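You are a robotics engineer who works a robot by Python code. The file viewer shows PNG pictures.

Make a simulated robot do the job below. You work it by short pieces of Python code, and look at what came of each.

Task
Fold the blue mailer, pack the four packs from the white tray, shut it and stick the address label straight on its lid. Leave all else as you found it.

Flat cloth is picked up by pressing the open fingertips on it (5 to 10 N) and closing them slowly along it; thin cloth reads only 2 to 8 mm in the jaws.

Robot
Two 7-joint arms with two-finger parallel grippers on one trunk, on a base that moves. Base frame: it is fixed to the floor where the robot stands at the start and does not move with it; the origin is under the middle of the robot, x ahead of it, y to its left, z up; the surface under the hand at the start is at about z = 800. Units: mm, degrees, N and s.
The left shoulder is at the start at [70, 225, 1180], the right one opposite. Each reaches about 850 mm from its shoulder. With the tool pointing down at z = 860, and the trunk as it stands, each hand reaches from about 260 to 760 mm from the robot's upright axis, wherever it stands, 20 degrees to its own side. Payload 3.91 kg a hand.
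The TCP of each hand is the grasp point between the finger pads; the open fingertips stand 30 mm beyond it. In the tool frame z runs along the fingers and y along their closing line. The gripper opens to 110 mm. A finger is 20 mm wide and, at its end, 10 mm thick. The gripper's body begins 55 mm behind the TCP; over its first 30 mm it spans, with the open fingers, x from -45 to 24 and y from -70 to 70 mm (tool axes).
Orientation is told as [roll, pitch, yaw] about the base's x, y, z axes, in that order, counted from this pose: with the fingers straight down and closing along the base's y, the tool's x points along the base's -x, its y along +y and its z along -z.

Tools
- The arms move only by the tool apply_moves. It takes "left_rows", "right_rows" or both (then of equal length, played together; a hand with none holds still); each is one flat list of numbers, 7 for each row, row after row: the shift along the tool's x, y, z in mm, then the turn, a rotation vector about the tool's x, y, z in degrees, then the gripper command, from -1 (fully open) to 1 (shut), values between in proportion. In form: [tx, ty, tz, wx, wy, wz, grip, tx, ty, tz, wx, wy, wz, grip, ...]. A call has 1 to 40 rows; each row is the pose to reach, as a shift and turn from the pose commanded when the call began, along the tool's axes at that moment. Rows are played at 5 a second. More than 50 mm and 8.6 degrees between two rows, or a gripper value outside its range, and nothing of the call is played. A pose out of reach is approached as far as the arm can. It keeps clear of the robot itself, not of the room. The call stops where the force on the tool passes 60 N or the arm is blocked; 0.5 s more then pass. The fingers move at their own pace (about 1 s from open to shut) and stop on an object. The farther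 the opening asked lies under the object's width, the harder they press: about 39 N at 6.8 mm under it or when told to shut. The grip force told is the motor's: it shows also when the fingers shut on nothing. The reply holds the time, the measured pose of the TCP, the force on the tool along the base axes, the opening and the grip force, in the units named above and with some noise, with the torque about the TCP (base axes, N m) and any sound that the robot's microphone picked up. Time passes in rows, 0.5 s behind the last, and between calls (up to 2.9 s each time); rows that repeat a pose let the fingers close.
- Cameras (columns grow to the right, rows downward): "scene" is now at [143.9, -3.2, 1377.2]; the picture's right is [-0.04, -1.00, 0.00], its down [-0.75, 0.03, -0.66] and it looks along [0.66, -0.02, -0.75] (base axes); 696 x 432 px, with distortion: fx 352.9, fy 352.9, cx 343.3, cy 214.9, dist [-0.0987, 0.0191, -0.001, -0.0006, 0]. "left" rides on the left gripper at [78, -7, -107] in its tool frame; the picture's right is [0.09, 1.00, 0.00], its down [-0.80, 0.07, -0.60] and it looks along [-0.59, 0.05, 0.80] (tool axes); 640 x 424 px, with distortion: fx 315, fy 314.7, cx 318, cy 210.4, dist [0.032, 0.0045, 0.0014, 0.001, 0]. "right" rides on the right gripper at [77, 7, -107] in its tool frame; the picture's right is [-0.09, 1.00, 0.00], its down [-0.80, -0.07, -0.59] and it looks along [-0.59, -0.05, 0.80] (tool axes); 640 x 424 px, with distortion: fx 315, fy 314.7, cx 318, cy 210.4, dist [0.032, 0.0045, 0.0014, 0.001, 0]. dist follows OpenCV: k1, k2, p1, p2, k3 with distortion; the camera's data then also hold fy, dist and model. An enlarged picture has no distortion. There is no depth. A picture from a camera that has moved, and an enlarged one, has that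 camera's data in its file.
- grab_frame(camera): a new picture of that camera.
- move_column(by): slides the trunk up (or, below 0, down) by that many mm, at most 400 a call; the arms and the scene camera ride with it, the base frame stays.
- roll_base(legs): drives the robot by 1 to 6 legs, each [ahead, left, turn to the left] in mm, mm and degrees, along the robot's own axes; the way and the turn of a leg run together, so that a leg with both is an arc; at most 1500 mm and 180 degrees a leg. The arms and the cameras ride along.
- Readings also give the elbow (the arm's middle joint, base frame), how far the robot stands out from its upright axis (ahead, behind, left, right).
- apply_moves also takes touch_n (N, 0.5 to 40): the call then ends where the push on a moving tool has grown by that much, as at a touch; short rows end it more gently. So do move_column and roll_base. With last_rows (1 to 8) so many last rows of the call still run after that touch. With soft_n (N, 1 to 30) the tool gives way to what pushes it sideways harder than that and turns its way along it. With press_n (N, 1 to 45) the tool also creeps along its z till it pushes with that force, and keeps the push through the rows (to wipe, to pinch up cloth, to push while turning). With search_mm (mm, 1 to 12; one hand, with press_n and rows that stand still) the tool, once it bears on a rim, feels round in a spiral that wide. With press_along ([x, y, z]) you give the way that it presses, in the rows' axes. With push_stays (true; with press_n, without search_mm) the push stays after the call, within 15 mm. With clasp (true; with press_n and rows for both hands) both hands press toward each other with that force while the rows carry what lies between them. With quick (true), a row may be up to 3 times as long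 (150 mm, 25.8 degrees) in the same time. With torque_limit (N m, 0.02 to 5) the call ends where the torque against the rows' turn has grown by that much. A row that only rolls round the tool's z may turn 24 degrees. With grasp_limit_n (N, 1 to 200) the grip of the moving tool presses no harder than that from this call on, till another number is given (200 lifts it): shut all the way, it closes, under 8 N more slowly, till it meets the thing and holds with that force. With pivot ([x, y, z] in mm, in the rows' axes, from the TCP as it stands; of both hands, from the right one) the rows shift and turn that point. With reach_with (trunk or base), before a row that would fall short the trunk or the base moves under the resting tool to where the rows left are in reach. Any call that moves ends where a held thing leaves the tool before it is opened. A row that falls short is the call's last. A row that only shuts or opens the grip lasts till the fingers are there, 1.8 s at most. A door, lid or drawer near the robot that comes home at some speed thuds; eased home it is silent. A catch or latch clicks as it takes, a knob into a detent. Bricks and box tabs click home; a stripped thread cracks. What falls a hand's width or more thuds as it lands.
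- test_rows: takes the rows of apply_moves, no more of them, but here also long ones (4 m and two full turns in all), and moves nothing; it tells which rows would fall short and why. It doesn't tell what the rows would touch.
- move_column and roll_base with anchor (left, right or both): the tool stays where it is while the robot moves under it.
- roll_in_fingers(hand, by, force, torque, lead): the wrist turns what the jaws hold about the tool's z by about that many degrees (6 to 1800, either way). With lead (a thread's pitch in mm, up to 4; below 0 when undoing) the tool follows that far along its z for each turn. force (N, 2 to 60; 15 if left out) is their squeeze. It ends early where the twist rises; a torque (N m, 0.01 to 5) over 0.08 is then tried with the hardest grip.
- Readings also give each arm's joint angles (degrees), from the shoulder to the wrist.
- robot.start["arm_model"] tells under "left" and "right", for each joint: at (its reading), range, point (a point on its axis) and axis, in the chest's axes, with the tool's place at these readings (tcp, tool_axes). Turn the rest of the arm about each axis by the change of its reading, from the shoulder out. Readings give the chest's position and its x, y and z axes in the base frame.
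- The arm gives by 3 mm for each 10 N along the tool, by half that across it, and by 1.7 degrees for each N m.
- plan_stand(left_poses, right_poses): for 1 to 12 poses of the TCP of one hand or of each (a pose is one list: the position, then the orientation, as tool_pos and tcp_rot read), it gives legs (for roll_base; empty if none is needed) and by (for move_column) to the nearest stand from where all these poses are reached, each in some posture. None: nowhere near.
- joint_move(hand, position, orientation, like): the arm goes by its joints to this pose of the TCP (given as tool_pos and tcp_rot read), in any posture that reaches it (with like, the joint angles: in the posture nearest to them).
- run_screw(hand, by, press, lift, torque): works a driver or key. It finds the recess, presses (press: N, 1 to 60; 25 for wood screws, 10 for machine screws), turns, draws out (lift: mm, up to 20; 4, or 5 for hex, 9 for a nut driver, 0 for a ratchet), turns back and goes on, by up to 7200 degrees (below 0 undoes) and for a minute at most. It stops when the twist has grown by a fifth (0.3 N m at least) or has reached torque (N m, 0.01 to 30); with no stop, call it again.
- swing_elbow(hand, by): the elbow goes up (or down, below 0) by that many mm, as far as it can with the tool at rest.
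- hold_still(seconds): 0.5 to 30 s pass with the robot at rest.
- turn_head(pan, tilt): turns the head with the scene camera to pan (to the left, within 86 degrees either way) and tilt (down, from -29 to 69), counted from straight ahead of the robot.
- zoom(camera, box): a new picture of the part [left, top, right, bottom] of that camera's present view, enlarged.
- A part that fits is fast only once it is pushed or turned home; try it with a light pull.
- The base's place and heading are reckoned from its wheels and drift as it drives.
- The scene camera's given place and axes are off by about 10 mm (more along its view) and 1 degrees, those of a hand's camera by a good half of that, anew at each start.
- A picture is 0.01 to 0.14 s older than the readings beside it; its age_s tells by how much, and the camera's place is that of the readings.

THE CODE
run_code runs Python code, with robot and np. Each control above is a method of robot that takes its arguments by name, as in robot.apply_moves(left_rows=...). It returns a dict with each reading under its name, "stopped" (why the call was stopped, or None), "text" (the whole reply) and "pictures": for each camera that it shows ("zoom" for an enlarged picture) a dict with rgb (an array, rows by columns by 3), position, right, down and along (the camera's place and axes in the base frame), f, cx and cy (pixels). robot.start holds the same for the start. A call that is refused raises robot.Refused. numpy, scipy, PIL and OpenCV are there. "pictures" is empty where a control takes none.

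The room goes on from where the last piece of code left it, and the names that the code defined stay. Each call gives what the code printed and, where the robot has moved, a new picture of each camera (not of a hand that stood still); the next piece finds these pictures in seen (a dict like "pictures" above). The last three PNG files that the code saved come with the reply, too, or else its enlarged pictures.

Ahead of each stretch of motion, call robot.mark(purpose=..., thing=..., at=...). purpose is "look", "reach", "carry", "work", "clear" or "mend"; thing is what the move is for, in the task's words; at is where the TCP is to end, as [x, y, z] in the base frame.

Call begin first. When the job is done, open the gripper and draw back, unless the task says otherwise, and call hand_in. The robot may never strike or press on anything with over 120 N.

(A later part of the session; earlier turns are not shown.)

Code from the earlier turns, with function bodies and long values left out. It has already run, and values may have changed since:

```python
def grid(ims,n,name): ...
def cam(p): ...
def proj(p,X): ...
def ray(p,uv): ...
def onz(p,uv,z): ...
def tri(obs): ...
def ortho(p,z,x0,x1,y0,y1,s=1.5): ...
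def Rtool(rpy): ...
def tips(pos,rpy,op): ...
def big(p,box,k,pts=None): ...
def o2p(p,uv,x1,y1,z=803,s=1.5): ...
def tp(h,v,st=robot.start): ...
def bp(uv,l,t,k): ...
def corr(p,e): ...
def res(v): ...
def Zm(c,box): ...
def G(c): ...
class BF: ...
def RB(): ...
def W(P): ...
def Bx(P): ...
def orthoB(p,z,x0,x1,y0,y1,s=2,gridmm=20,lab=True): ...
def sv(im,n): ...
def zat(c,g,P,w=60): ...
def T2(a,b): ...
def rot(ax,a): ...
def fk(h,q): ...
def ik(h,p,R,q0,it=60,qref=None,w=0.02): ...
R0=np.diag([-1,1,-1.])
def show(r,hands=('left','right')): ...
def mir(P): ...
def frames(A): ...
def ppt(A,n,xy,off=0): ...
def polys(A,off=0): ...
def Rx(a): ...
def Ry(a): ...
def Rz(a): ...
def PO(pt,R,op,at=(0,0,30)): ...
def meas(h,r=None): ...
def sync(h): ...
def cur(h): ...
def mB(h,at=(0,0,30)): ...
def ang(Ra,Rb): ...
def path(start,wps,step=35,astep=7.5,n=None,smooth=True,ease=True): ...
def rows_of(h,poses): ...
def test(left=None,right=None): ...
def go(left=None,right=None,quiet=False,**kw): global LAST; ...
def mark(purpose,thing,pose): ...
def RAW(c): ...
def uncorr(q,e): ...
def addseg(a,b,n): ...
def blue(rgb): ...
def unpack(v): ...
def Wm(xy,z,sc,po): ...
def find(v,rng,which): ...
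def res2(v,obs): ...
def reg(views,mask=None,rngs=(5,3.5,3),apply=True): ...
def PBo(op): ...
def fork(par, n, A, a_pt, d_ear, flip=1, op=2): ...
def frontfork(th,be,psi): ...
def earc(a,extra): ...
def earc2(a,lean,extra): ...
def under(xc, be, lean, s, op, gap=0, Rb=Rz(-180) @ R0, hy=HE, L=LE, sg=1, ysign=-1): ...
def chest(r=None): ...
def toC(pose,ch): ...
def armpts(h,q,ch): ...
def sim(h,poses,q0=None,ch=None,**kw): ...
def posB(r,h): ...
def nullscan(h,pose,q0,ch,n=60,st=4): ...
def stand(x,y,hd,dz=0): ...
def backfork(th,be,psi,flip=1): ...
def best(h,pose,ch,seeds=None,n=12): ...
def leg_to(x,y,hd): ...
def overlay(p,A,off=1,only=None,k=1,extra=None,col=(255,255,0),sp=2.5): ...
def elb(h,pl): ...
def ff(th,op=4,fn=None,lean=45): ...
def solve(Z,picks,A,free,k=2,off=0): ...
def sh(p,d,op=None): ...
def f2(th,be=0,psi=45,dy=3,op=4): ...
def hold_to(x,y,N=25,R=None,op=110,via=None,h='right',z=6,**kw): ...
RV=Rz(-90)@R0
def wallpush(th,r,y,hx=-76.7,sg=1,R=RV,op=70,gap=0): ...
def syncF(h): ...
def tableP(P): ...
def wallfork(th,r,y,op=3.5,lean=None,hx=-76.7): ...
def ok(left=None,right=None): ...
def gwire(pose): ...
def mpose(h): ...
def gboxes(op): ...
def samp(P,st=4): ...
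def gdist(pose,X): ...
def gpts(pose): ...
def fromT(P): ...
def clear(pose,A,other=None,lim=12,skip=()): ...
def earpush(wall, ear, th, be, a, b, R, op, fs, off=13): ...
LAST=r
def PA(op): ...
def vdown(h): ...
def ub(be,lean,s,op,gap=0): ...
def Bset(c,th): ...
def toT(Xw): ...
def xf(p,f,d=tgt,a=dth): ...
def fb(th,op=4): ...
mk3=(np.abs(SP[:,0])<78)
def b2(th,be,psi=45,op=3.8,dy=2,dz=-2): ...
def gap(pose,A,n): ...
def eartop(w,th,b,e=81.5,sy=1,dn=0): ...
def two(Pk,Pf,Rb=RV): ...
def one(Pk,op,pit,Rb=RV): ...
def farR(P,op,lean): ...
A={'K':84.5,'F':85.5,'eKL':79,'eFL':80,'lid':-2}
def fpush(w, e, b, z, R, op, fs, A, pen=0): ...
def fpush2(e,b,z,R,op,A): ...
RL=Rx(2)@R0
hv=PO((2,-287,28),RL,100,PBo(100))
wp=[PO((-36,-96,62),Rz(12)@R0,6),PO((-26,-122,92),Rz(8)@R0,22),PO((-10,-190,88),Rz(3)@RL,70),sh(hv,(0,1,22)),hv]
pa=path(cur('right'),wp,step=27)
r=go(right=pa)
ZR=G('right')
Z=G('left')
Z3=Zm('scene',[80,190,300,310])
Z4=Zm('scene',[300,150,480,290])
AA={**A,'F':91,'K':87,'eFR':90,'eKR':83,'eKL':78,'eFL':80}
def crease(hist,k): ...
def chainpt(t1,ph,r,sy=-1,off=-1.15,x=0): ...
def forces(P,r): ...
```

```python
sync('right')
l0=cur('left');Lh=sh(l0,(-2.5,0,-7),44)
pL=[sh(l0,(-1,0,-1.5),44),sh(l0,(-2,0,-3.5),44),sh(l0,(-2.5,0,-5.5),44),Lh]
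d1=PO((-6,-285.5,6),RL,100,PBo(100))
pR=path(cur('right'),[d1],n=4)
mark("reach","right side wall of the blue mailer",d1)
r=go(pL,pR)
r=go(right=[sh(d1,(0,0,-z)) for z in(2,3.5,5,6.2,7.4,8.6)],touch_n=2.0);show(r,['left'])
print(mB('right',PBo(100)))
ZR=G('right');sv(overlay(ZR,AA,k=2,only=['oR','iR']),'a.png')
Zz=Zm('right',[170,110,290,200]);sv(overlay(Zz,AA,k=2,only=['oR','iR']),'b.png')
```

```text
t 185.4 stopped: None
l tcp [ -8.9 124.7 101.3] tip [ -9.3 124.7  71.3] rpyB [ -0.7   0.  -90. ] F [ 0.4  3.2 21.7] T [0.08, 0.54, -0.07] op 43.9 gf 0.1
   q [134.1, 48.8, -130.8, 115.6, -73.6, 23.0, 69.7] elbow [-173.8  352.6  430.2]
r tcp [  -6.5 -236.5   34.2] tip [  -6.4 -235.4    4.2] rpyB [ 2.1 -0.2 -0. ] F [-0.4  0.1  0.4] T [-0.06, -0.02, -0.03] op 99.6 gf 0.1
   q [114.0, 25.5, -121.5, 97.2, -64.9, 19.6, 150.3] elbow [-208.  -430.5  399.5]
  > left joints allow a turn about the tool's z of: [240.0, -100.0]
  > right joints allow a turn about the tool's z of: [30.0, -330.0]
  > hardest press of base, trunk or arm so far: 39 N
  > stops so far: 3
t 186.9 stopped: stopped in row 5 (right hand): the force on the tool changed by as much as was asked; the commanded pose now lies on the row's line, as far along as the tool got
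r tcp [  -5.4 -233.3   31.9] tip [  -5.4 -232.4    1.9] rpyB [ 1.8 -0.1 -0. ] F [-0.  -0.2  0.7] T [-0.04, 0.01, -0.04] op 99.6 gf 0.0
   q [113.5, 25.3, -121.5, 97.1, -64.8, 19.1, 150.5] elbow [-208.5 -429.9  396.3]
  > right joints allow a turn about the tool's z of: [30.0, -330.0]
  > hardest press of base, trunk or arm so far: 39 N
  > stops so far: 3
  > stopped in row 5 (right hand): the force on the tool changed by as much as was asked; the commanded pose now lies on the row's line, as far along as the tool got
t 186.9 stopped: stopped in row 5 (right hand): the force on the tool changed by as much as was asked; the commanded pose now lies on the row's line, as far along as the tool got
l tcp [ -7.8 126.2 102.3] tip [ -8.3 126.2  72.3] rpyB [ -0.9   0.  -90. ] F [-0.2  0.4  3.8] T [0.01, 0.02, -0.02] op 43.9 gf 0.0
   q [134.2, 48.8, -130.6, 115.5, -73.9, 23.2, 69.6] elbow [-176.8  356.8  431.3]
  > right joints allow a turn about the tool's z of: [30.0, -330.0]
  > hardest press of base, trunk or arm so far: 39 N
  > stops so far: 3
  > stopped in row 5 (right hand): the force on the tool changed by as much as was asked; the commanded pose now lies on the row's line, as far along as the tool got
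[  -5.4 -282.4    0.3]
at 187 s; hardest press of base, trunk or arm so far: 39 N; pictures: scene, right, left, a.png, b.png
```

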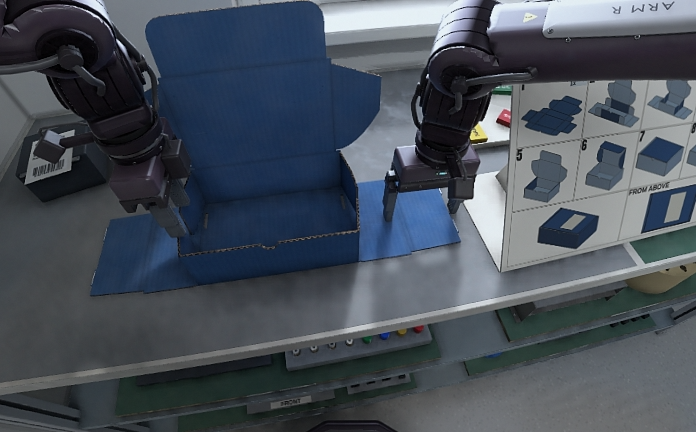

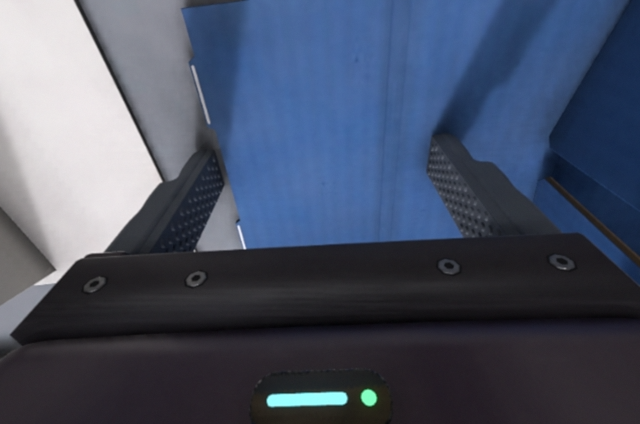

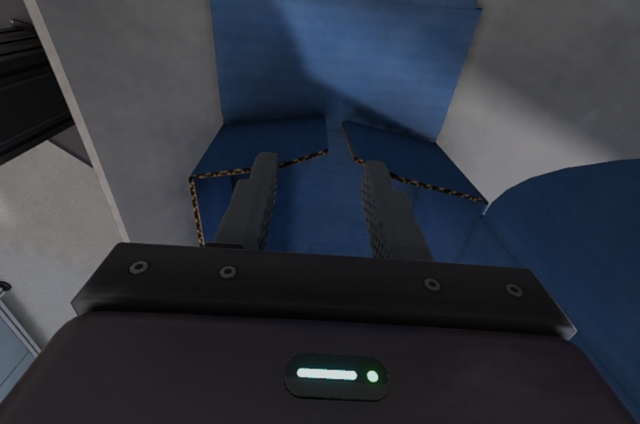

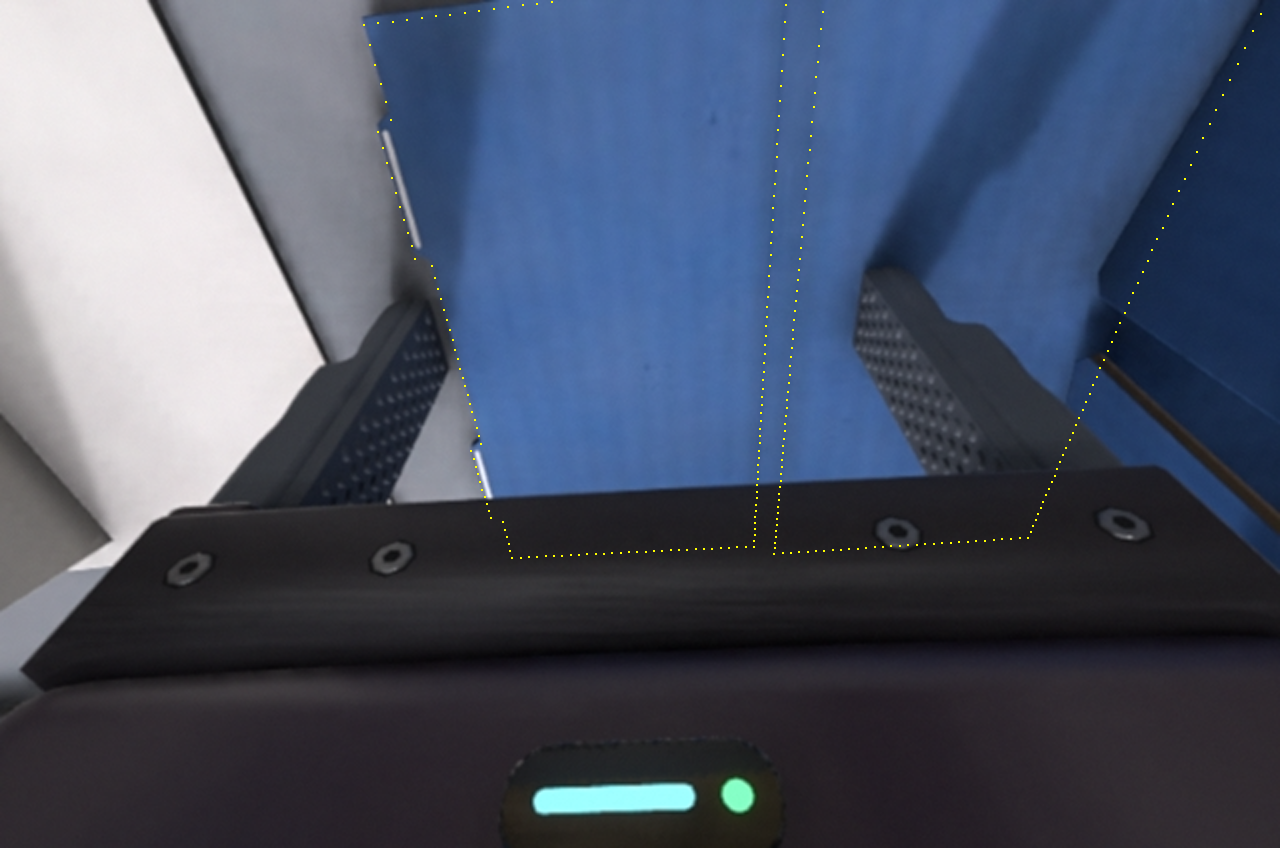

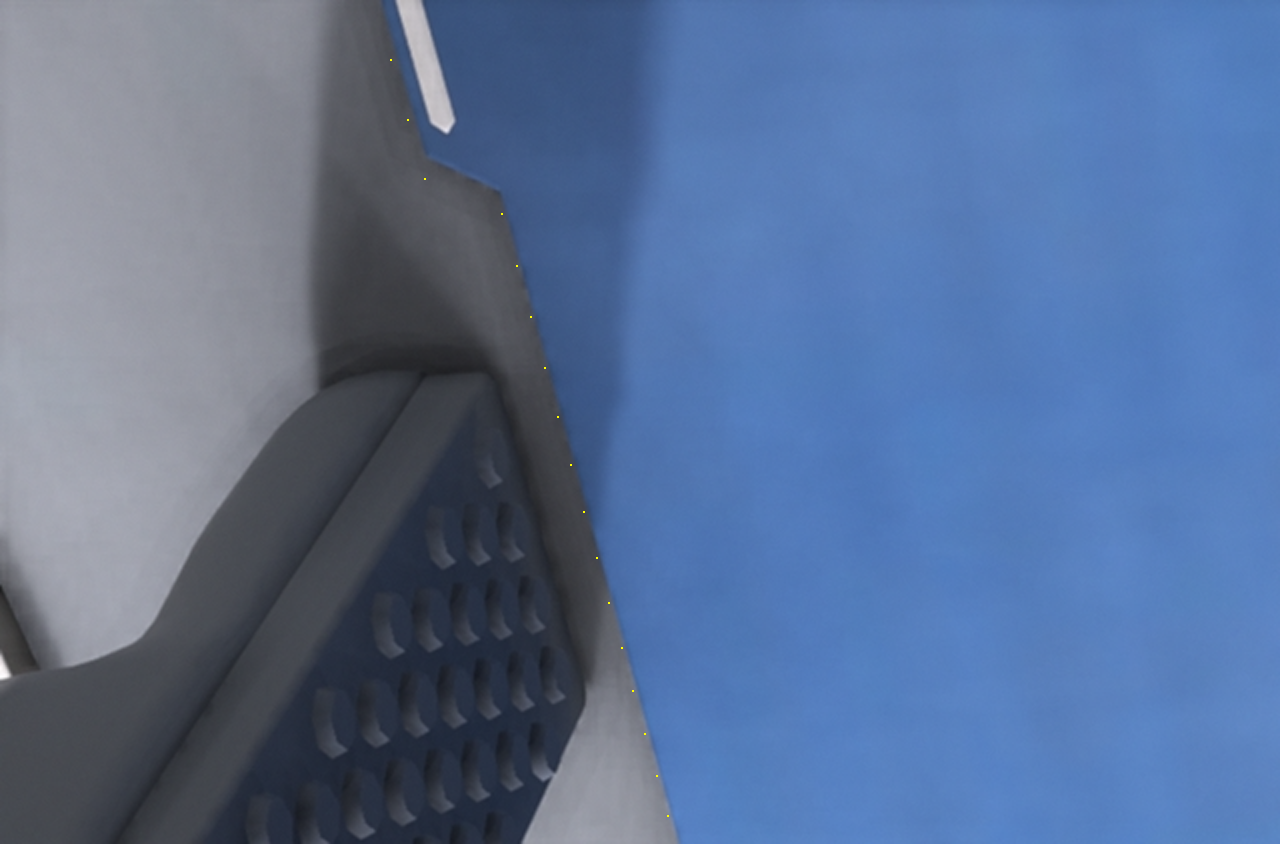

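```python
sync('left');l0=cur('left');tipL=l0[0]+30*l0[1][:,2]
pL=[PO(tipL+[0,-1.5*f,-10.5*f],Ry(2.2*f)@l0[1],44) for f in(.3,.6,.85,1)]
mark("work","walls of the blue mailer",pL[-1])
r=go(pL)
show(r,['right'])
sync('right');c=cur('right');c=sh(c,(0,0,-.6))
mark("work","right side wall of the blue mailer",c)
r=go(right=[c,sh(c,(0,0,0),44),sh(c,(0,0,0),44),sh(c,(0,0,0),44)],grasp_limit_n=3.0);show(r,['left'])
print(mB('right',PBo(LAST['right_opening'])))
Zz=Zm('right',[170,110,290,200]);sv(overlay(Zz,AA,k=2,only=['oR','iR']),'b.png')
```

```text
t 187.8 stopped: None
l tcp [ -5.9 125.3 101.1] tip [ -7.1 125.5  71.1] rpyB [ -2.4   0.2 -90. ] F [-0.5  4.4 24.1] T [0.13, 0.18, -0.09] op 42.8 gf 0.1
   q [133.0, 47.7, -130.6, 113.6, -74.1, 24.7, 68.6] elbow [-173.3  349.   430.2]
  > left joints allow a turn about the tool's z of: [240.0, -100.0]
  > hardest press of base, trunk or arm so far: 39 N
  > stops so far: 3
t 187.8 stopped: None
r tcp [  -7.  -234.3   31.5] tip [  -6.9 -233.3    1.5] rpyB [ 1.9 -0.2  0.1] F [-0.8  0.3 -0.7] T [-0.01, -0.01, 0.0] op 99.6 gf 0.1
   q [113.3, 25.3, -121.5, 97.0, -64.6, 19.0, 150.4] elbow [-211.1 -430.6  394.1]
  > left joints allow a turn about the tool's z of: [240.0, -100.0]
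  > hardest press of base, trunk or arm so far: 39 N
  > stops so far: 3
t 193.5 stopped: None
r tcp [  -5.8 -236.6   30.7] tip [  -6.  -235.7    0.7] rpyB [1.6 0.4 0.2] F [-0.8 -4.   0.5] T [-0.08, 0.06, -0.08] op 89.6 gf 1.6
   q [113.2, 24.8, -121.7, 96.2, -65.2, 19.5, 149.9] elbow [-206.3 -426.9  393.9]
  > right joints allow a turn about the tool's z of: [30.0, -330.0]
  > hardest press of base, trunk or arm so far: 39 N
  > stops so far: 3
t 193.5 stopped: None
l tcp [ -5.6 123.7 100.8] tip [ -6.9 123.8  70.8] rpyB [ -2.6   0.3 -89.9] F [-2.8  5.2 24.7] T [0.19, 0.12, -0.08] op 43.0 gf 0.2
   q [132.9, 47.3, -130.6, 113.3, -74.2, 24.9, 68.5] elbow [-171.2  348.6  430.4]
  > right joints allow a turn about the tool's z of: [30.0, -330.0]
  > hardest press of base, trunk or arm so far: 39 N
  > stops so far: 3
[  -5.9 -280.5   -0.5]
at 194 s; hardest press of base, trunk or arm so far: 39 N; pictures: scene, right, b.png
```

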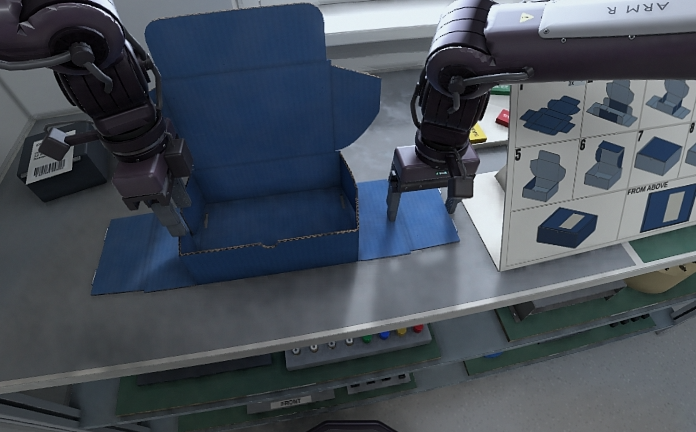

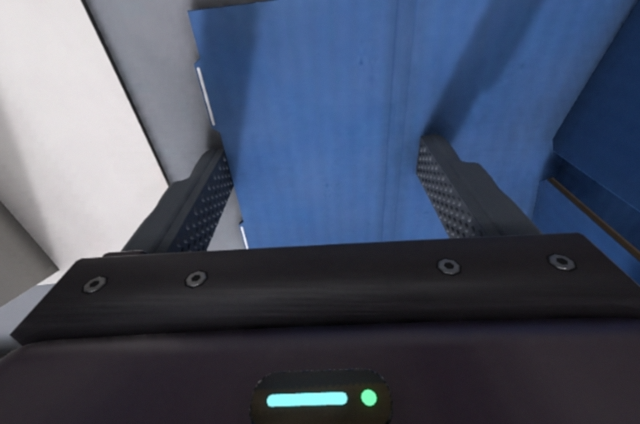

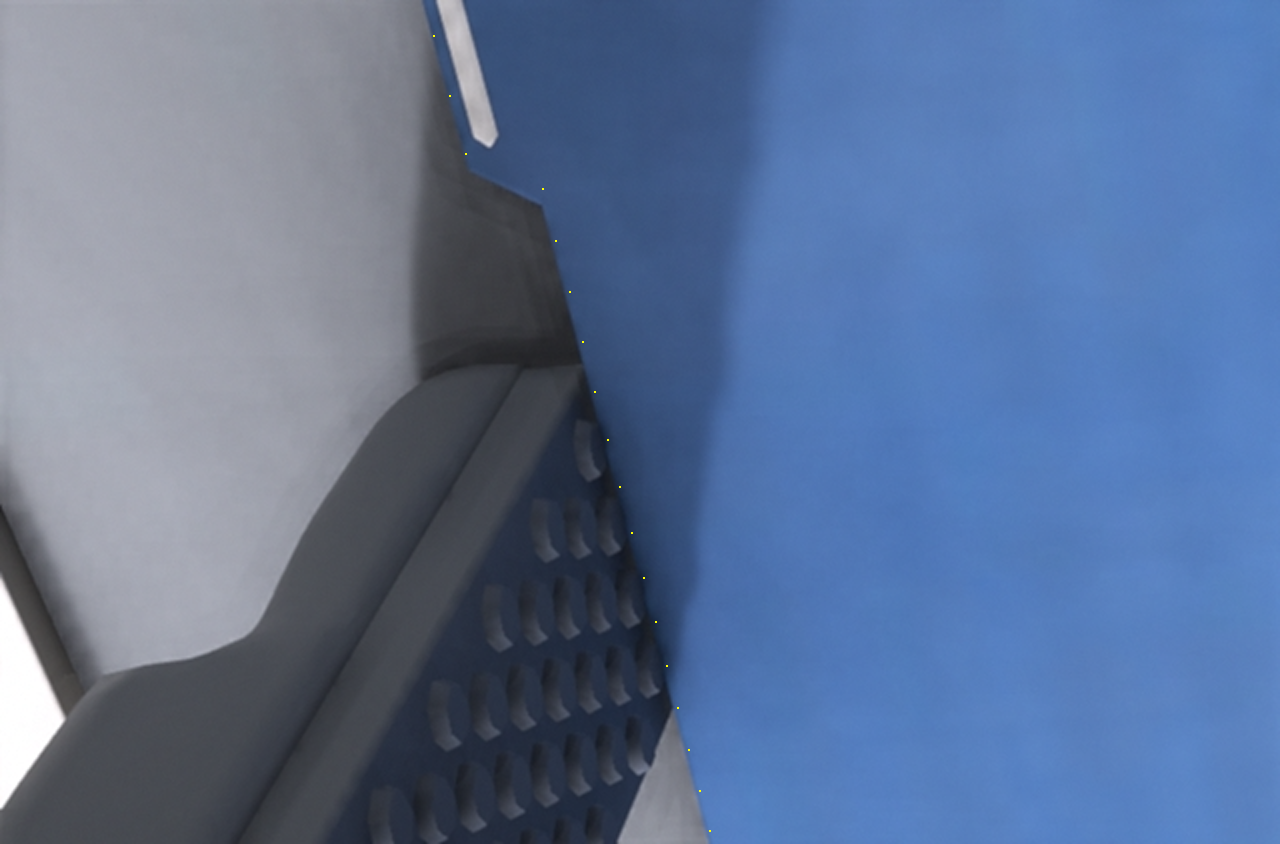

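```python
C_S=cur('right')
def sarc(a,extra,C=None,sy=1):
    C=C or C_S;a=np.radians(a);return (C[0]+np.array([0,sy*(77.5*(1-np.cos(a))+extra),77.5*np.sin(a)]),C[1],44)
r=go(right=[sarc(a,e) for a,e in((1.5,.5),(4,.8),(8,1.1),(13,1.4),(19,1.7))])
print(mB('right',PBo(LAST['right_opening'])))
Zz=Zm('right',[170,110,290,200]);sv(overlay(Zz,{**AA,'sR':5,'iR':14},k=2,only=['oR','iR']),'b.png')
Z4=Zm('scene',[340,160,480,270]);sv(overlay(Z4,{**AA,'sR':5,'iR':14},k=2,only=['oR','iR']),'a.png')
```

```text
t 197.0 stopped: None
r tcp [  -5.5 -233.1   55.1] tip [  -5.5 -232.4   25.1] rpyB [1.3 0.1 0.3] F [ 1.1 -6.3  0.7] T [-0.26, 0.02, 0.02] op 89.9 gf 3.5
   q [115.6, 24.6, -119.9, 96.7, -67.8, 21.5, 150.2] elbow [-211.3 -428.8  405.1]
  > right joints allow a turn about the tool's z of: [20.0, -330.0]
  > hardest press of base, trunk or arm so far: 39 N
  > stops so far: 3
[  -5.3 -277.4   24.1]
at 198 s; hardest press of base, trunk or arm so far: 39 N; pictures: scene, right, b.png, a.png
```

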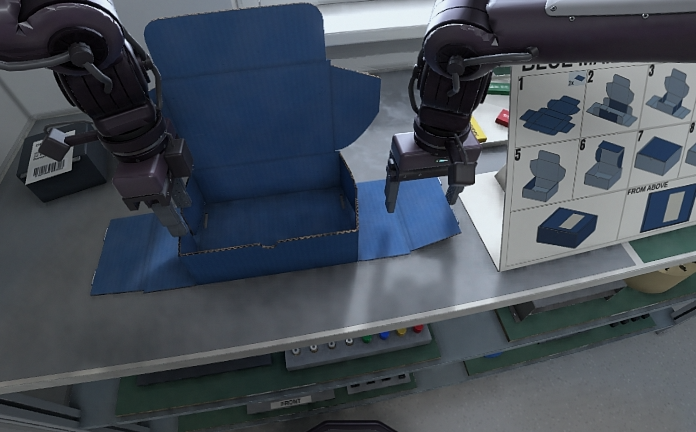

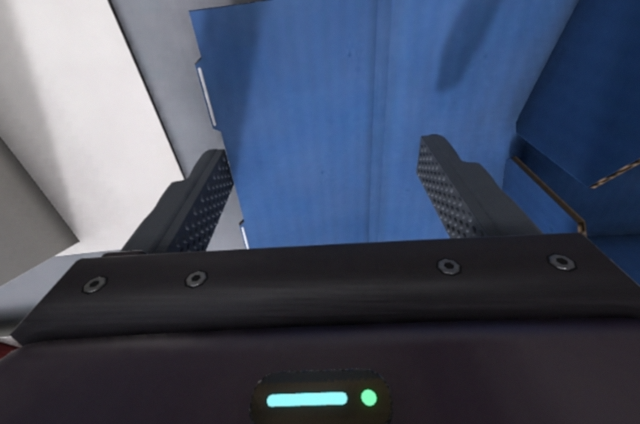

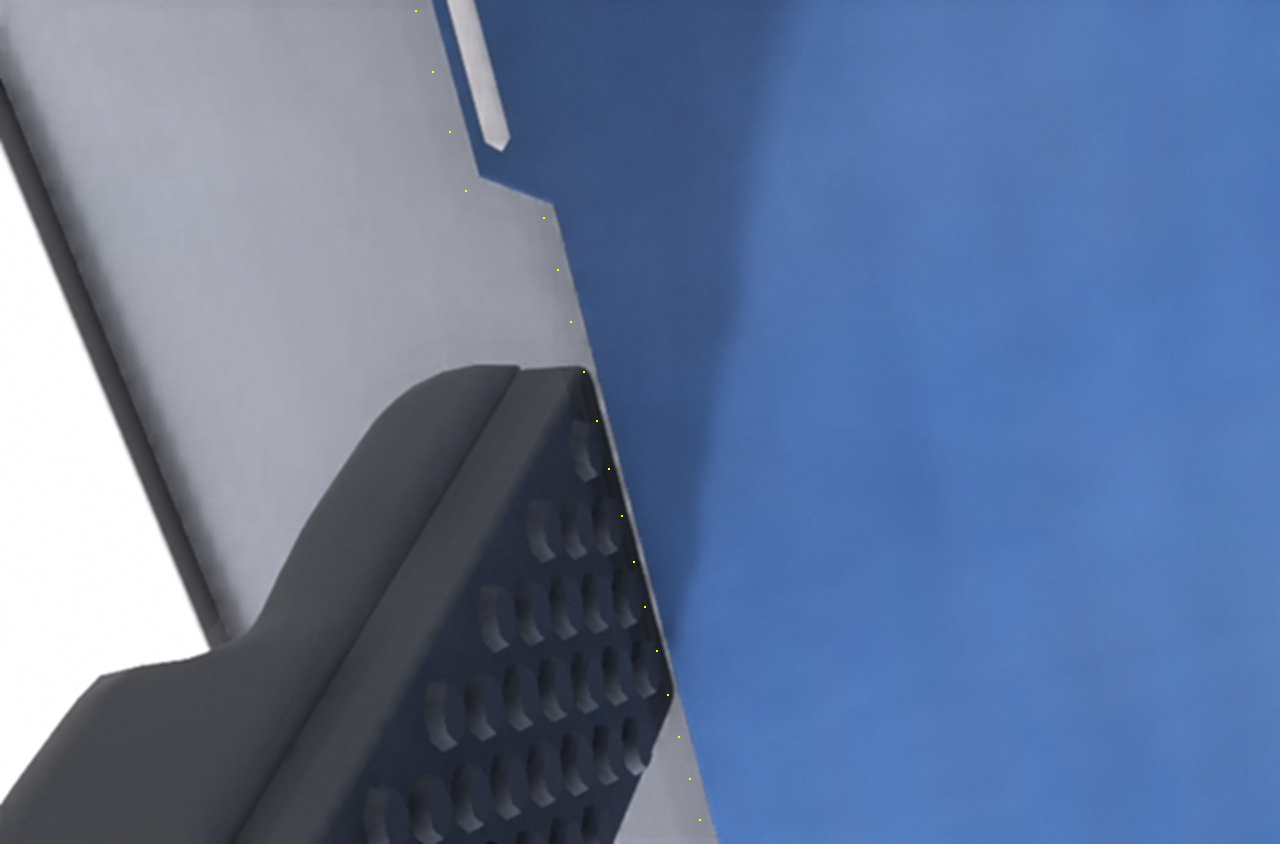

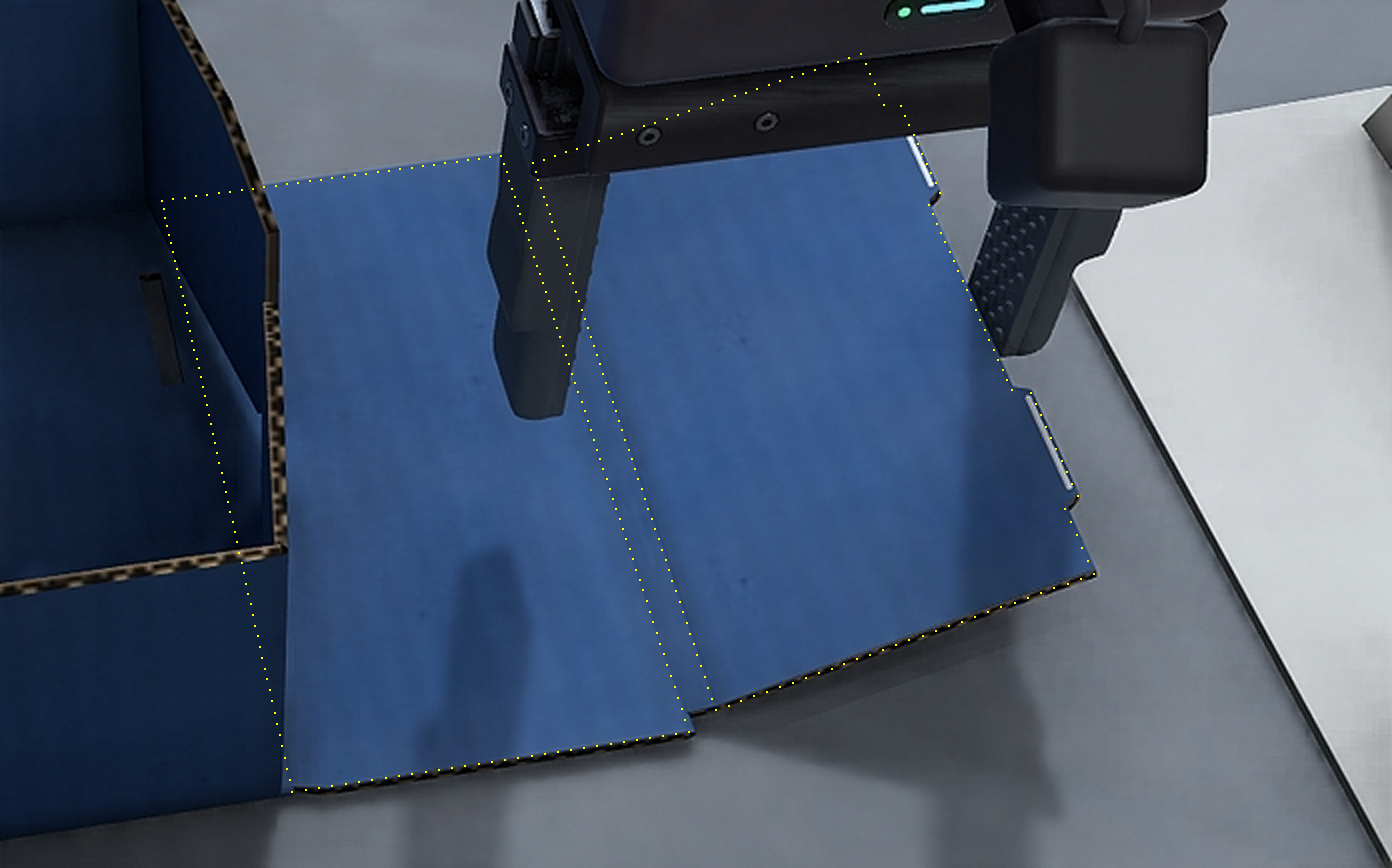

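```python
r=go(right=[sarc(a,e) for a,e in((24,2),(29,2.3),(34,2.6),(39,3),(43,3.3),(47,3.6),(51,4),(54,4.4))])
print(mB('right',PBo(LAST['right_opening'])));show(r,['left'])
Zz=Zm('right',[170,110,290,200]);sv(overlay(Zz,{**AA,'sR':20,'iR':34},k=2,only=['oR','iR']),'b.png')
Z4=Zm('scene',[330,150,470,270]);sv(overlay(Z4,{**AA,'sR':20,'iR':34},k=2,only=['oR','iR']),'a.png')
```

```text
t 204.0 stopped: None
r tcp [  -5.8 -198.9   92.5] tip [  -5.7 -197.9   62.5] rpyB [ 1.9 -0.1 -0. ] F [-1.5 -2.4  1.1] T [-0.03, 0.03, -0.04] op 68.1 gf 0.8
   q [118.5, 21.3, -116.1, 96.1, -70.4, 25.4, 153.6] elbow [-207.8 -409.   423.9]
  > right joints allow a turn about the tool's z of: [20.0, -340.0]
  > hardest press of base, trunk or arm so far: 39 N
  > stops so far: 3
[  -5.7 -231.9   61.4]
t 204.0 stopped: None
l tcp [ -5.6 122.3 102.1] tip [ -6.9 122.3  72.1] rpyB [ -2.6   0.  -89.8] F [-1.4  0.8 24.6] T [0.09, 0.17, 0.0] op 42.6 gf 0.1
   q [132.8, 47.5, -130.5, 113.4, -74.0, 24.9, 68.8] elbow [-170.2  349.   428.4]
  > right joints allow a turn about the tool's z of: [20.0, -340.0]
  > hardest press of base, trunk or arm so far: 39 N
  > stops so far: 3
at 205 s; hardest press of base, trunk or arm so far: 39 N; pictures: scene, right, b.png, a.png
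```

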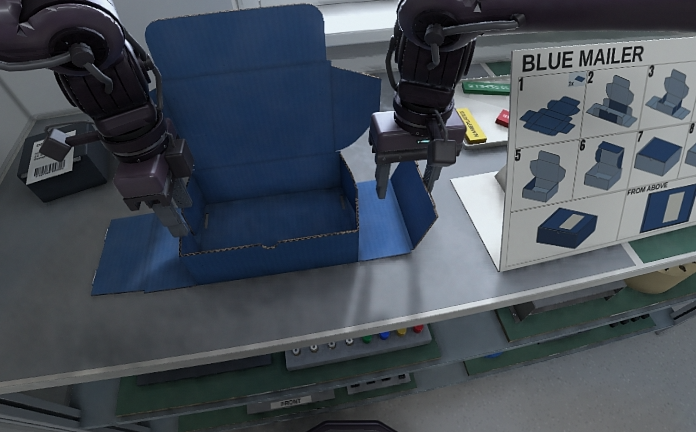

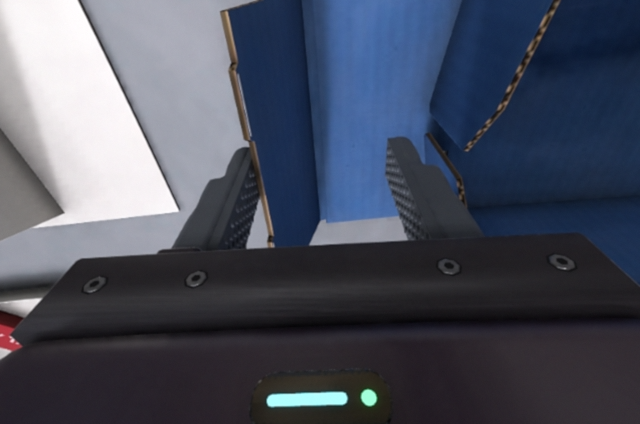

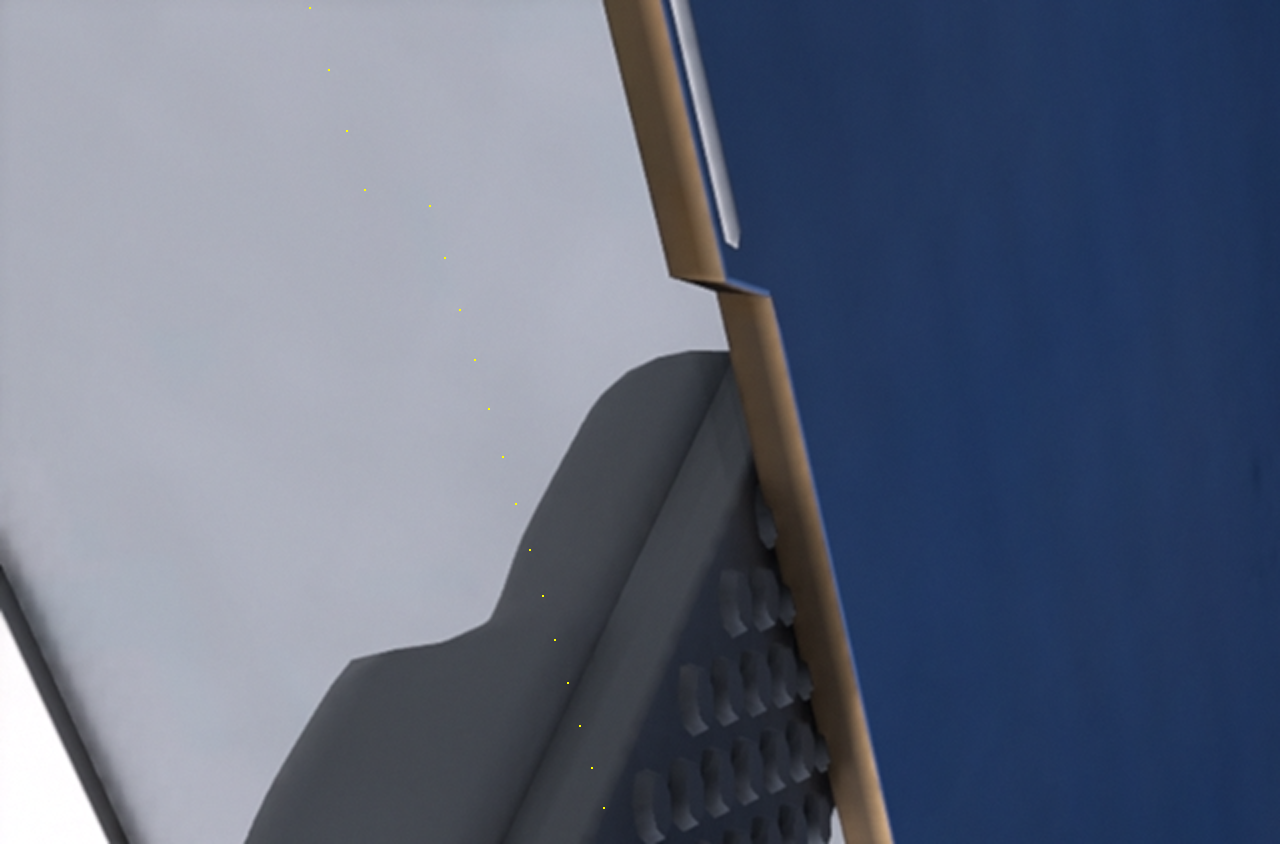

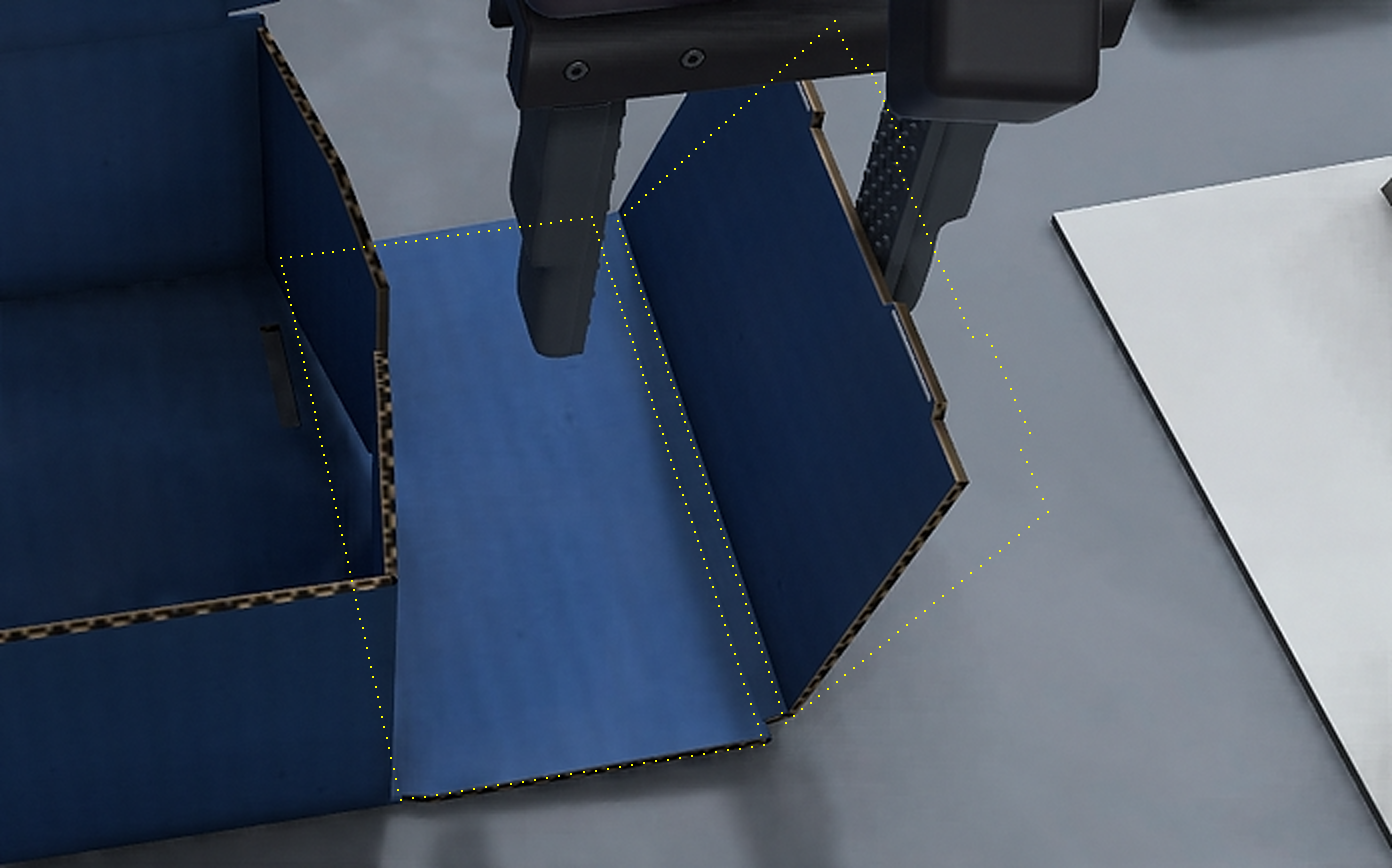

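```python
r=robot.hold_still(seconds=0.5) if False else None
def sidepose(t1,ph,r,lam,op,sy=-1,x=-5,fin='out',Rb=R0,gapn=0):
    P=chainpt(t1,ph,r,sy,off=-1.15-gapn,x=x);R=Rx(-sy*lam)@Rb
    s=np.sign((R.T@[0,sy,0])[1])*(1 if fin=='out' else -1)
    return PO(P,R,op,(0,s*op/2,30))
stA=[(0,82,2),(8,77,5),(17,69,8),(27,62,11),(39,55,14),(52,53,18),(64,57,22),(73,63,25),(80,71,28),(82,79,30)]
qa=[sidepose(t,p,40,l,58) for t,p,l in stA]
c=mpose('right');sync('right');c=cur('right');print(c[0],LAST['right_opening'])
c=(c[0],c[1],46)
q0=[PO((-5,-219,56),RL,50,PBo(50)),PO((-5,-216,50),RL,56,PBo(56))]
pR=q0+qa
AA.update({'K':82,'F':83,'eKR':78,'eFR':80})
for p,(t,ph,l) in zip(pR,[(0,78,0),(0,80,0)]+stA):
    e=min(78+max(0,t-50)*.4,89)
    print(t,ph,p[0].round(0),clear(p,{**AA,'oR':t,'sR':ph/2,'iR':ph/2,'eKR':e,'eFR':e},other=mpose('left'),lim=10))
l0=cur('left');tipL=l0[0]+30*l0[1][:,2];print(tipL,mpose('left')[0]+30*mpose('left')[1][:,2])
elb('right',pR);ok(right=pR)
```

```text
[  -5.8 -198.9   92.5] 68.1
0 78 [  -5. -195.   87.] iR/f-:-1
0 80 [  -5. -189.   81.] iR/f-:-1
0 82 [  -5. -183.   76.] eFR/f+:9 iR/f-:-4
8 77 [  -5. -181.   89.] eFR/f+:6 eKR/f+:9 iR/f-:-0
17 69 [  -5. -179.  103.] eFR/f+:8 iR/f-:0
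27 62 [  -5. -173.  117.] iR/f-:0
39 55 [  -5. -161.  133.] iR/f-:0
52 53 [  -5. -142.  146.] iR/f-:0
64 57 [  -5. -119.  152.] iR/f-:0
73 63 [  -5. -100.  150.] iR/f-:0
80 71 [ -5. -85. 145.] iR/f-:0
82 79 [ -5. -80. 139.] iR/f-:-2
[ -8.3 124.7  61.8] [ -6.9 122.3  72.1]
right err 0.1 0.0 elbow min [-221.  -428.9  383.7] max [-201.1 -395.8  418.8] 
  qmin [ 109.6   18.4 -116.5   93.8  -69.7   24.2  153.2] qmax [ 117.9   25.4 -102.    95.9  -55.1   32.7  161.9]
at 205 s; hardest press of base, trunk or arm so far: 39 N; pictures: scene, right
```

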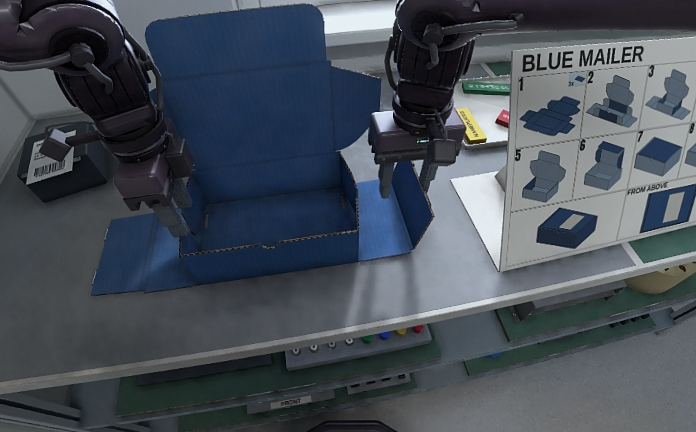

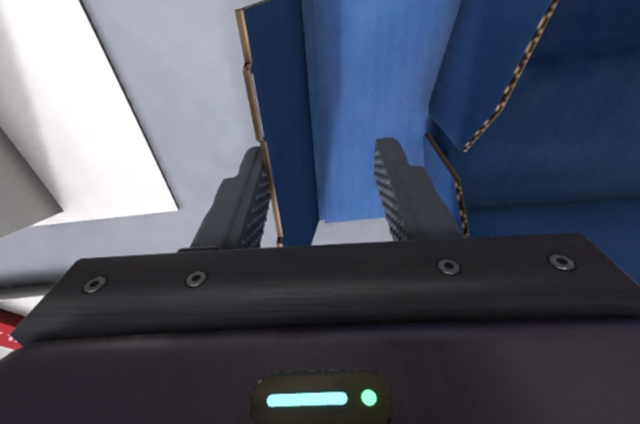

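```python
qa=[sidepose(t,p,40,l,50) for t,p,l in stA]
q0=[PO((-5,-221,56),RL,50,PBo(50)),PO((-5,-218,51),RL,50,PBo(50)),PO((-5,-215,46),RL,50,PBo(50))]
qa[0]=PO((-5,-213,46),Rx(3)@R0,50,PBo(50))
pR=q0+qa[:5]
RLh=lambda pit:Ry(pit)@RV
pL=[PO((-8,124.5,66),RLh(2.5),47),PO((-7.5,124.5,69.5),RLh(2),55),PO((-7,124.5,72),RLh(1.2),62),PO((-7,124.5,74),RLh(.6),66),PO((-7,124.5,75.5),RLh(0),66)]
mark("work","right side wall of the blue mailer",qa[-1])
r=go(pL,pR,grasp_limit_n=200)
A2={**AA,'oR':39,'sR':27,'iR':28}
ZR=G('right');sv(overlay(ZR,A2,k=2,only=['oR','iR','eFR','eKR','F']),'b.png')
Z4=Zm('scene',[300,130,470,280]);sv(overlay(Z4,A2,k=2,only=['oR','iR','eFR','eKR','F','K']),'a.png')
Z=G('left');sv(overlay(Z,A2,k=2,only=['base','K','eKL','F','eFL','oL']),'c.png')
```

```text
t 207.5 stopped: None
l tcp [ -5.7 123.5 108.7] tip [ -5.6 123.6  78.7] rpyB [  0.3   0.1 -89.9] F [-1.2  1.3  8.8] T [0.08, -0.03, 0.05] op 65.9 gf 0.0
   q [134.6, 48.9, -129.6, 116.0, -74.4, 22.6, 70.2] elbow [-178.7  354.7  431.5]
r tcp [  -2.3 -165.9  132.1] tip [  -2.4 -158.8  103. ] rpyB [13.7  0.3  0.1] F [-0.1 -1.9  0. ] T [-0.07, 0.03, -0.06] op 50.1 gf 0.6
   q [118.8, 25.7, -110.3, 96.3, -66.6, 31.4, 154.7] elbow [-222.9 -426.9  422.8]
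  > left joints allow a turn about the tool's z of: [240.0, -100.0]
  > right joints allow a turn about the tool's z of: [20.0, -350.0]
  > hardest press of base, trunk or arm so far: 39 N
  > stops so far: 3
at 208 s; hardest press of base, trunk or arm so far: 39 N; pictures: scene, right, left, b.png, a.png, c.png
```

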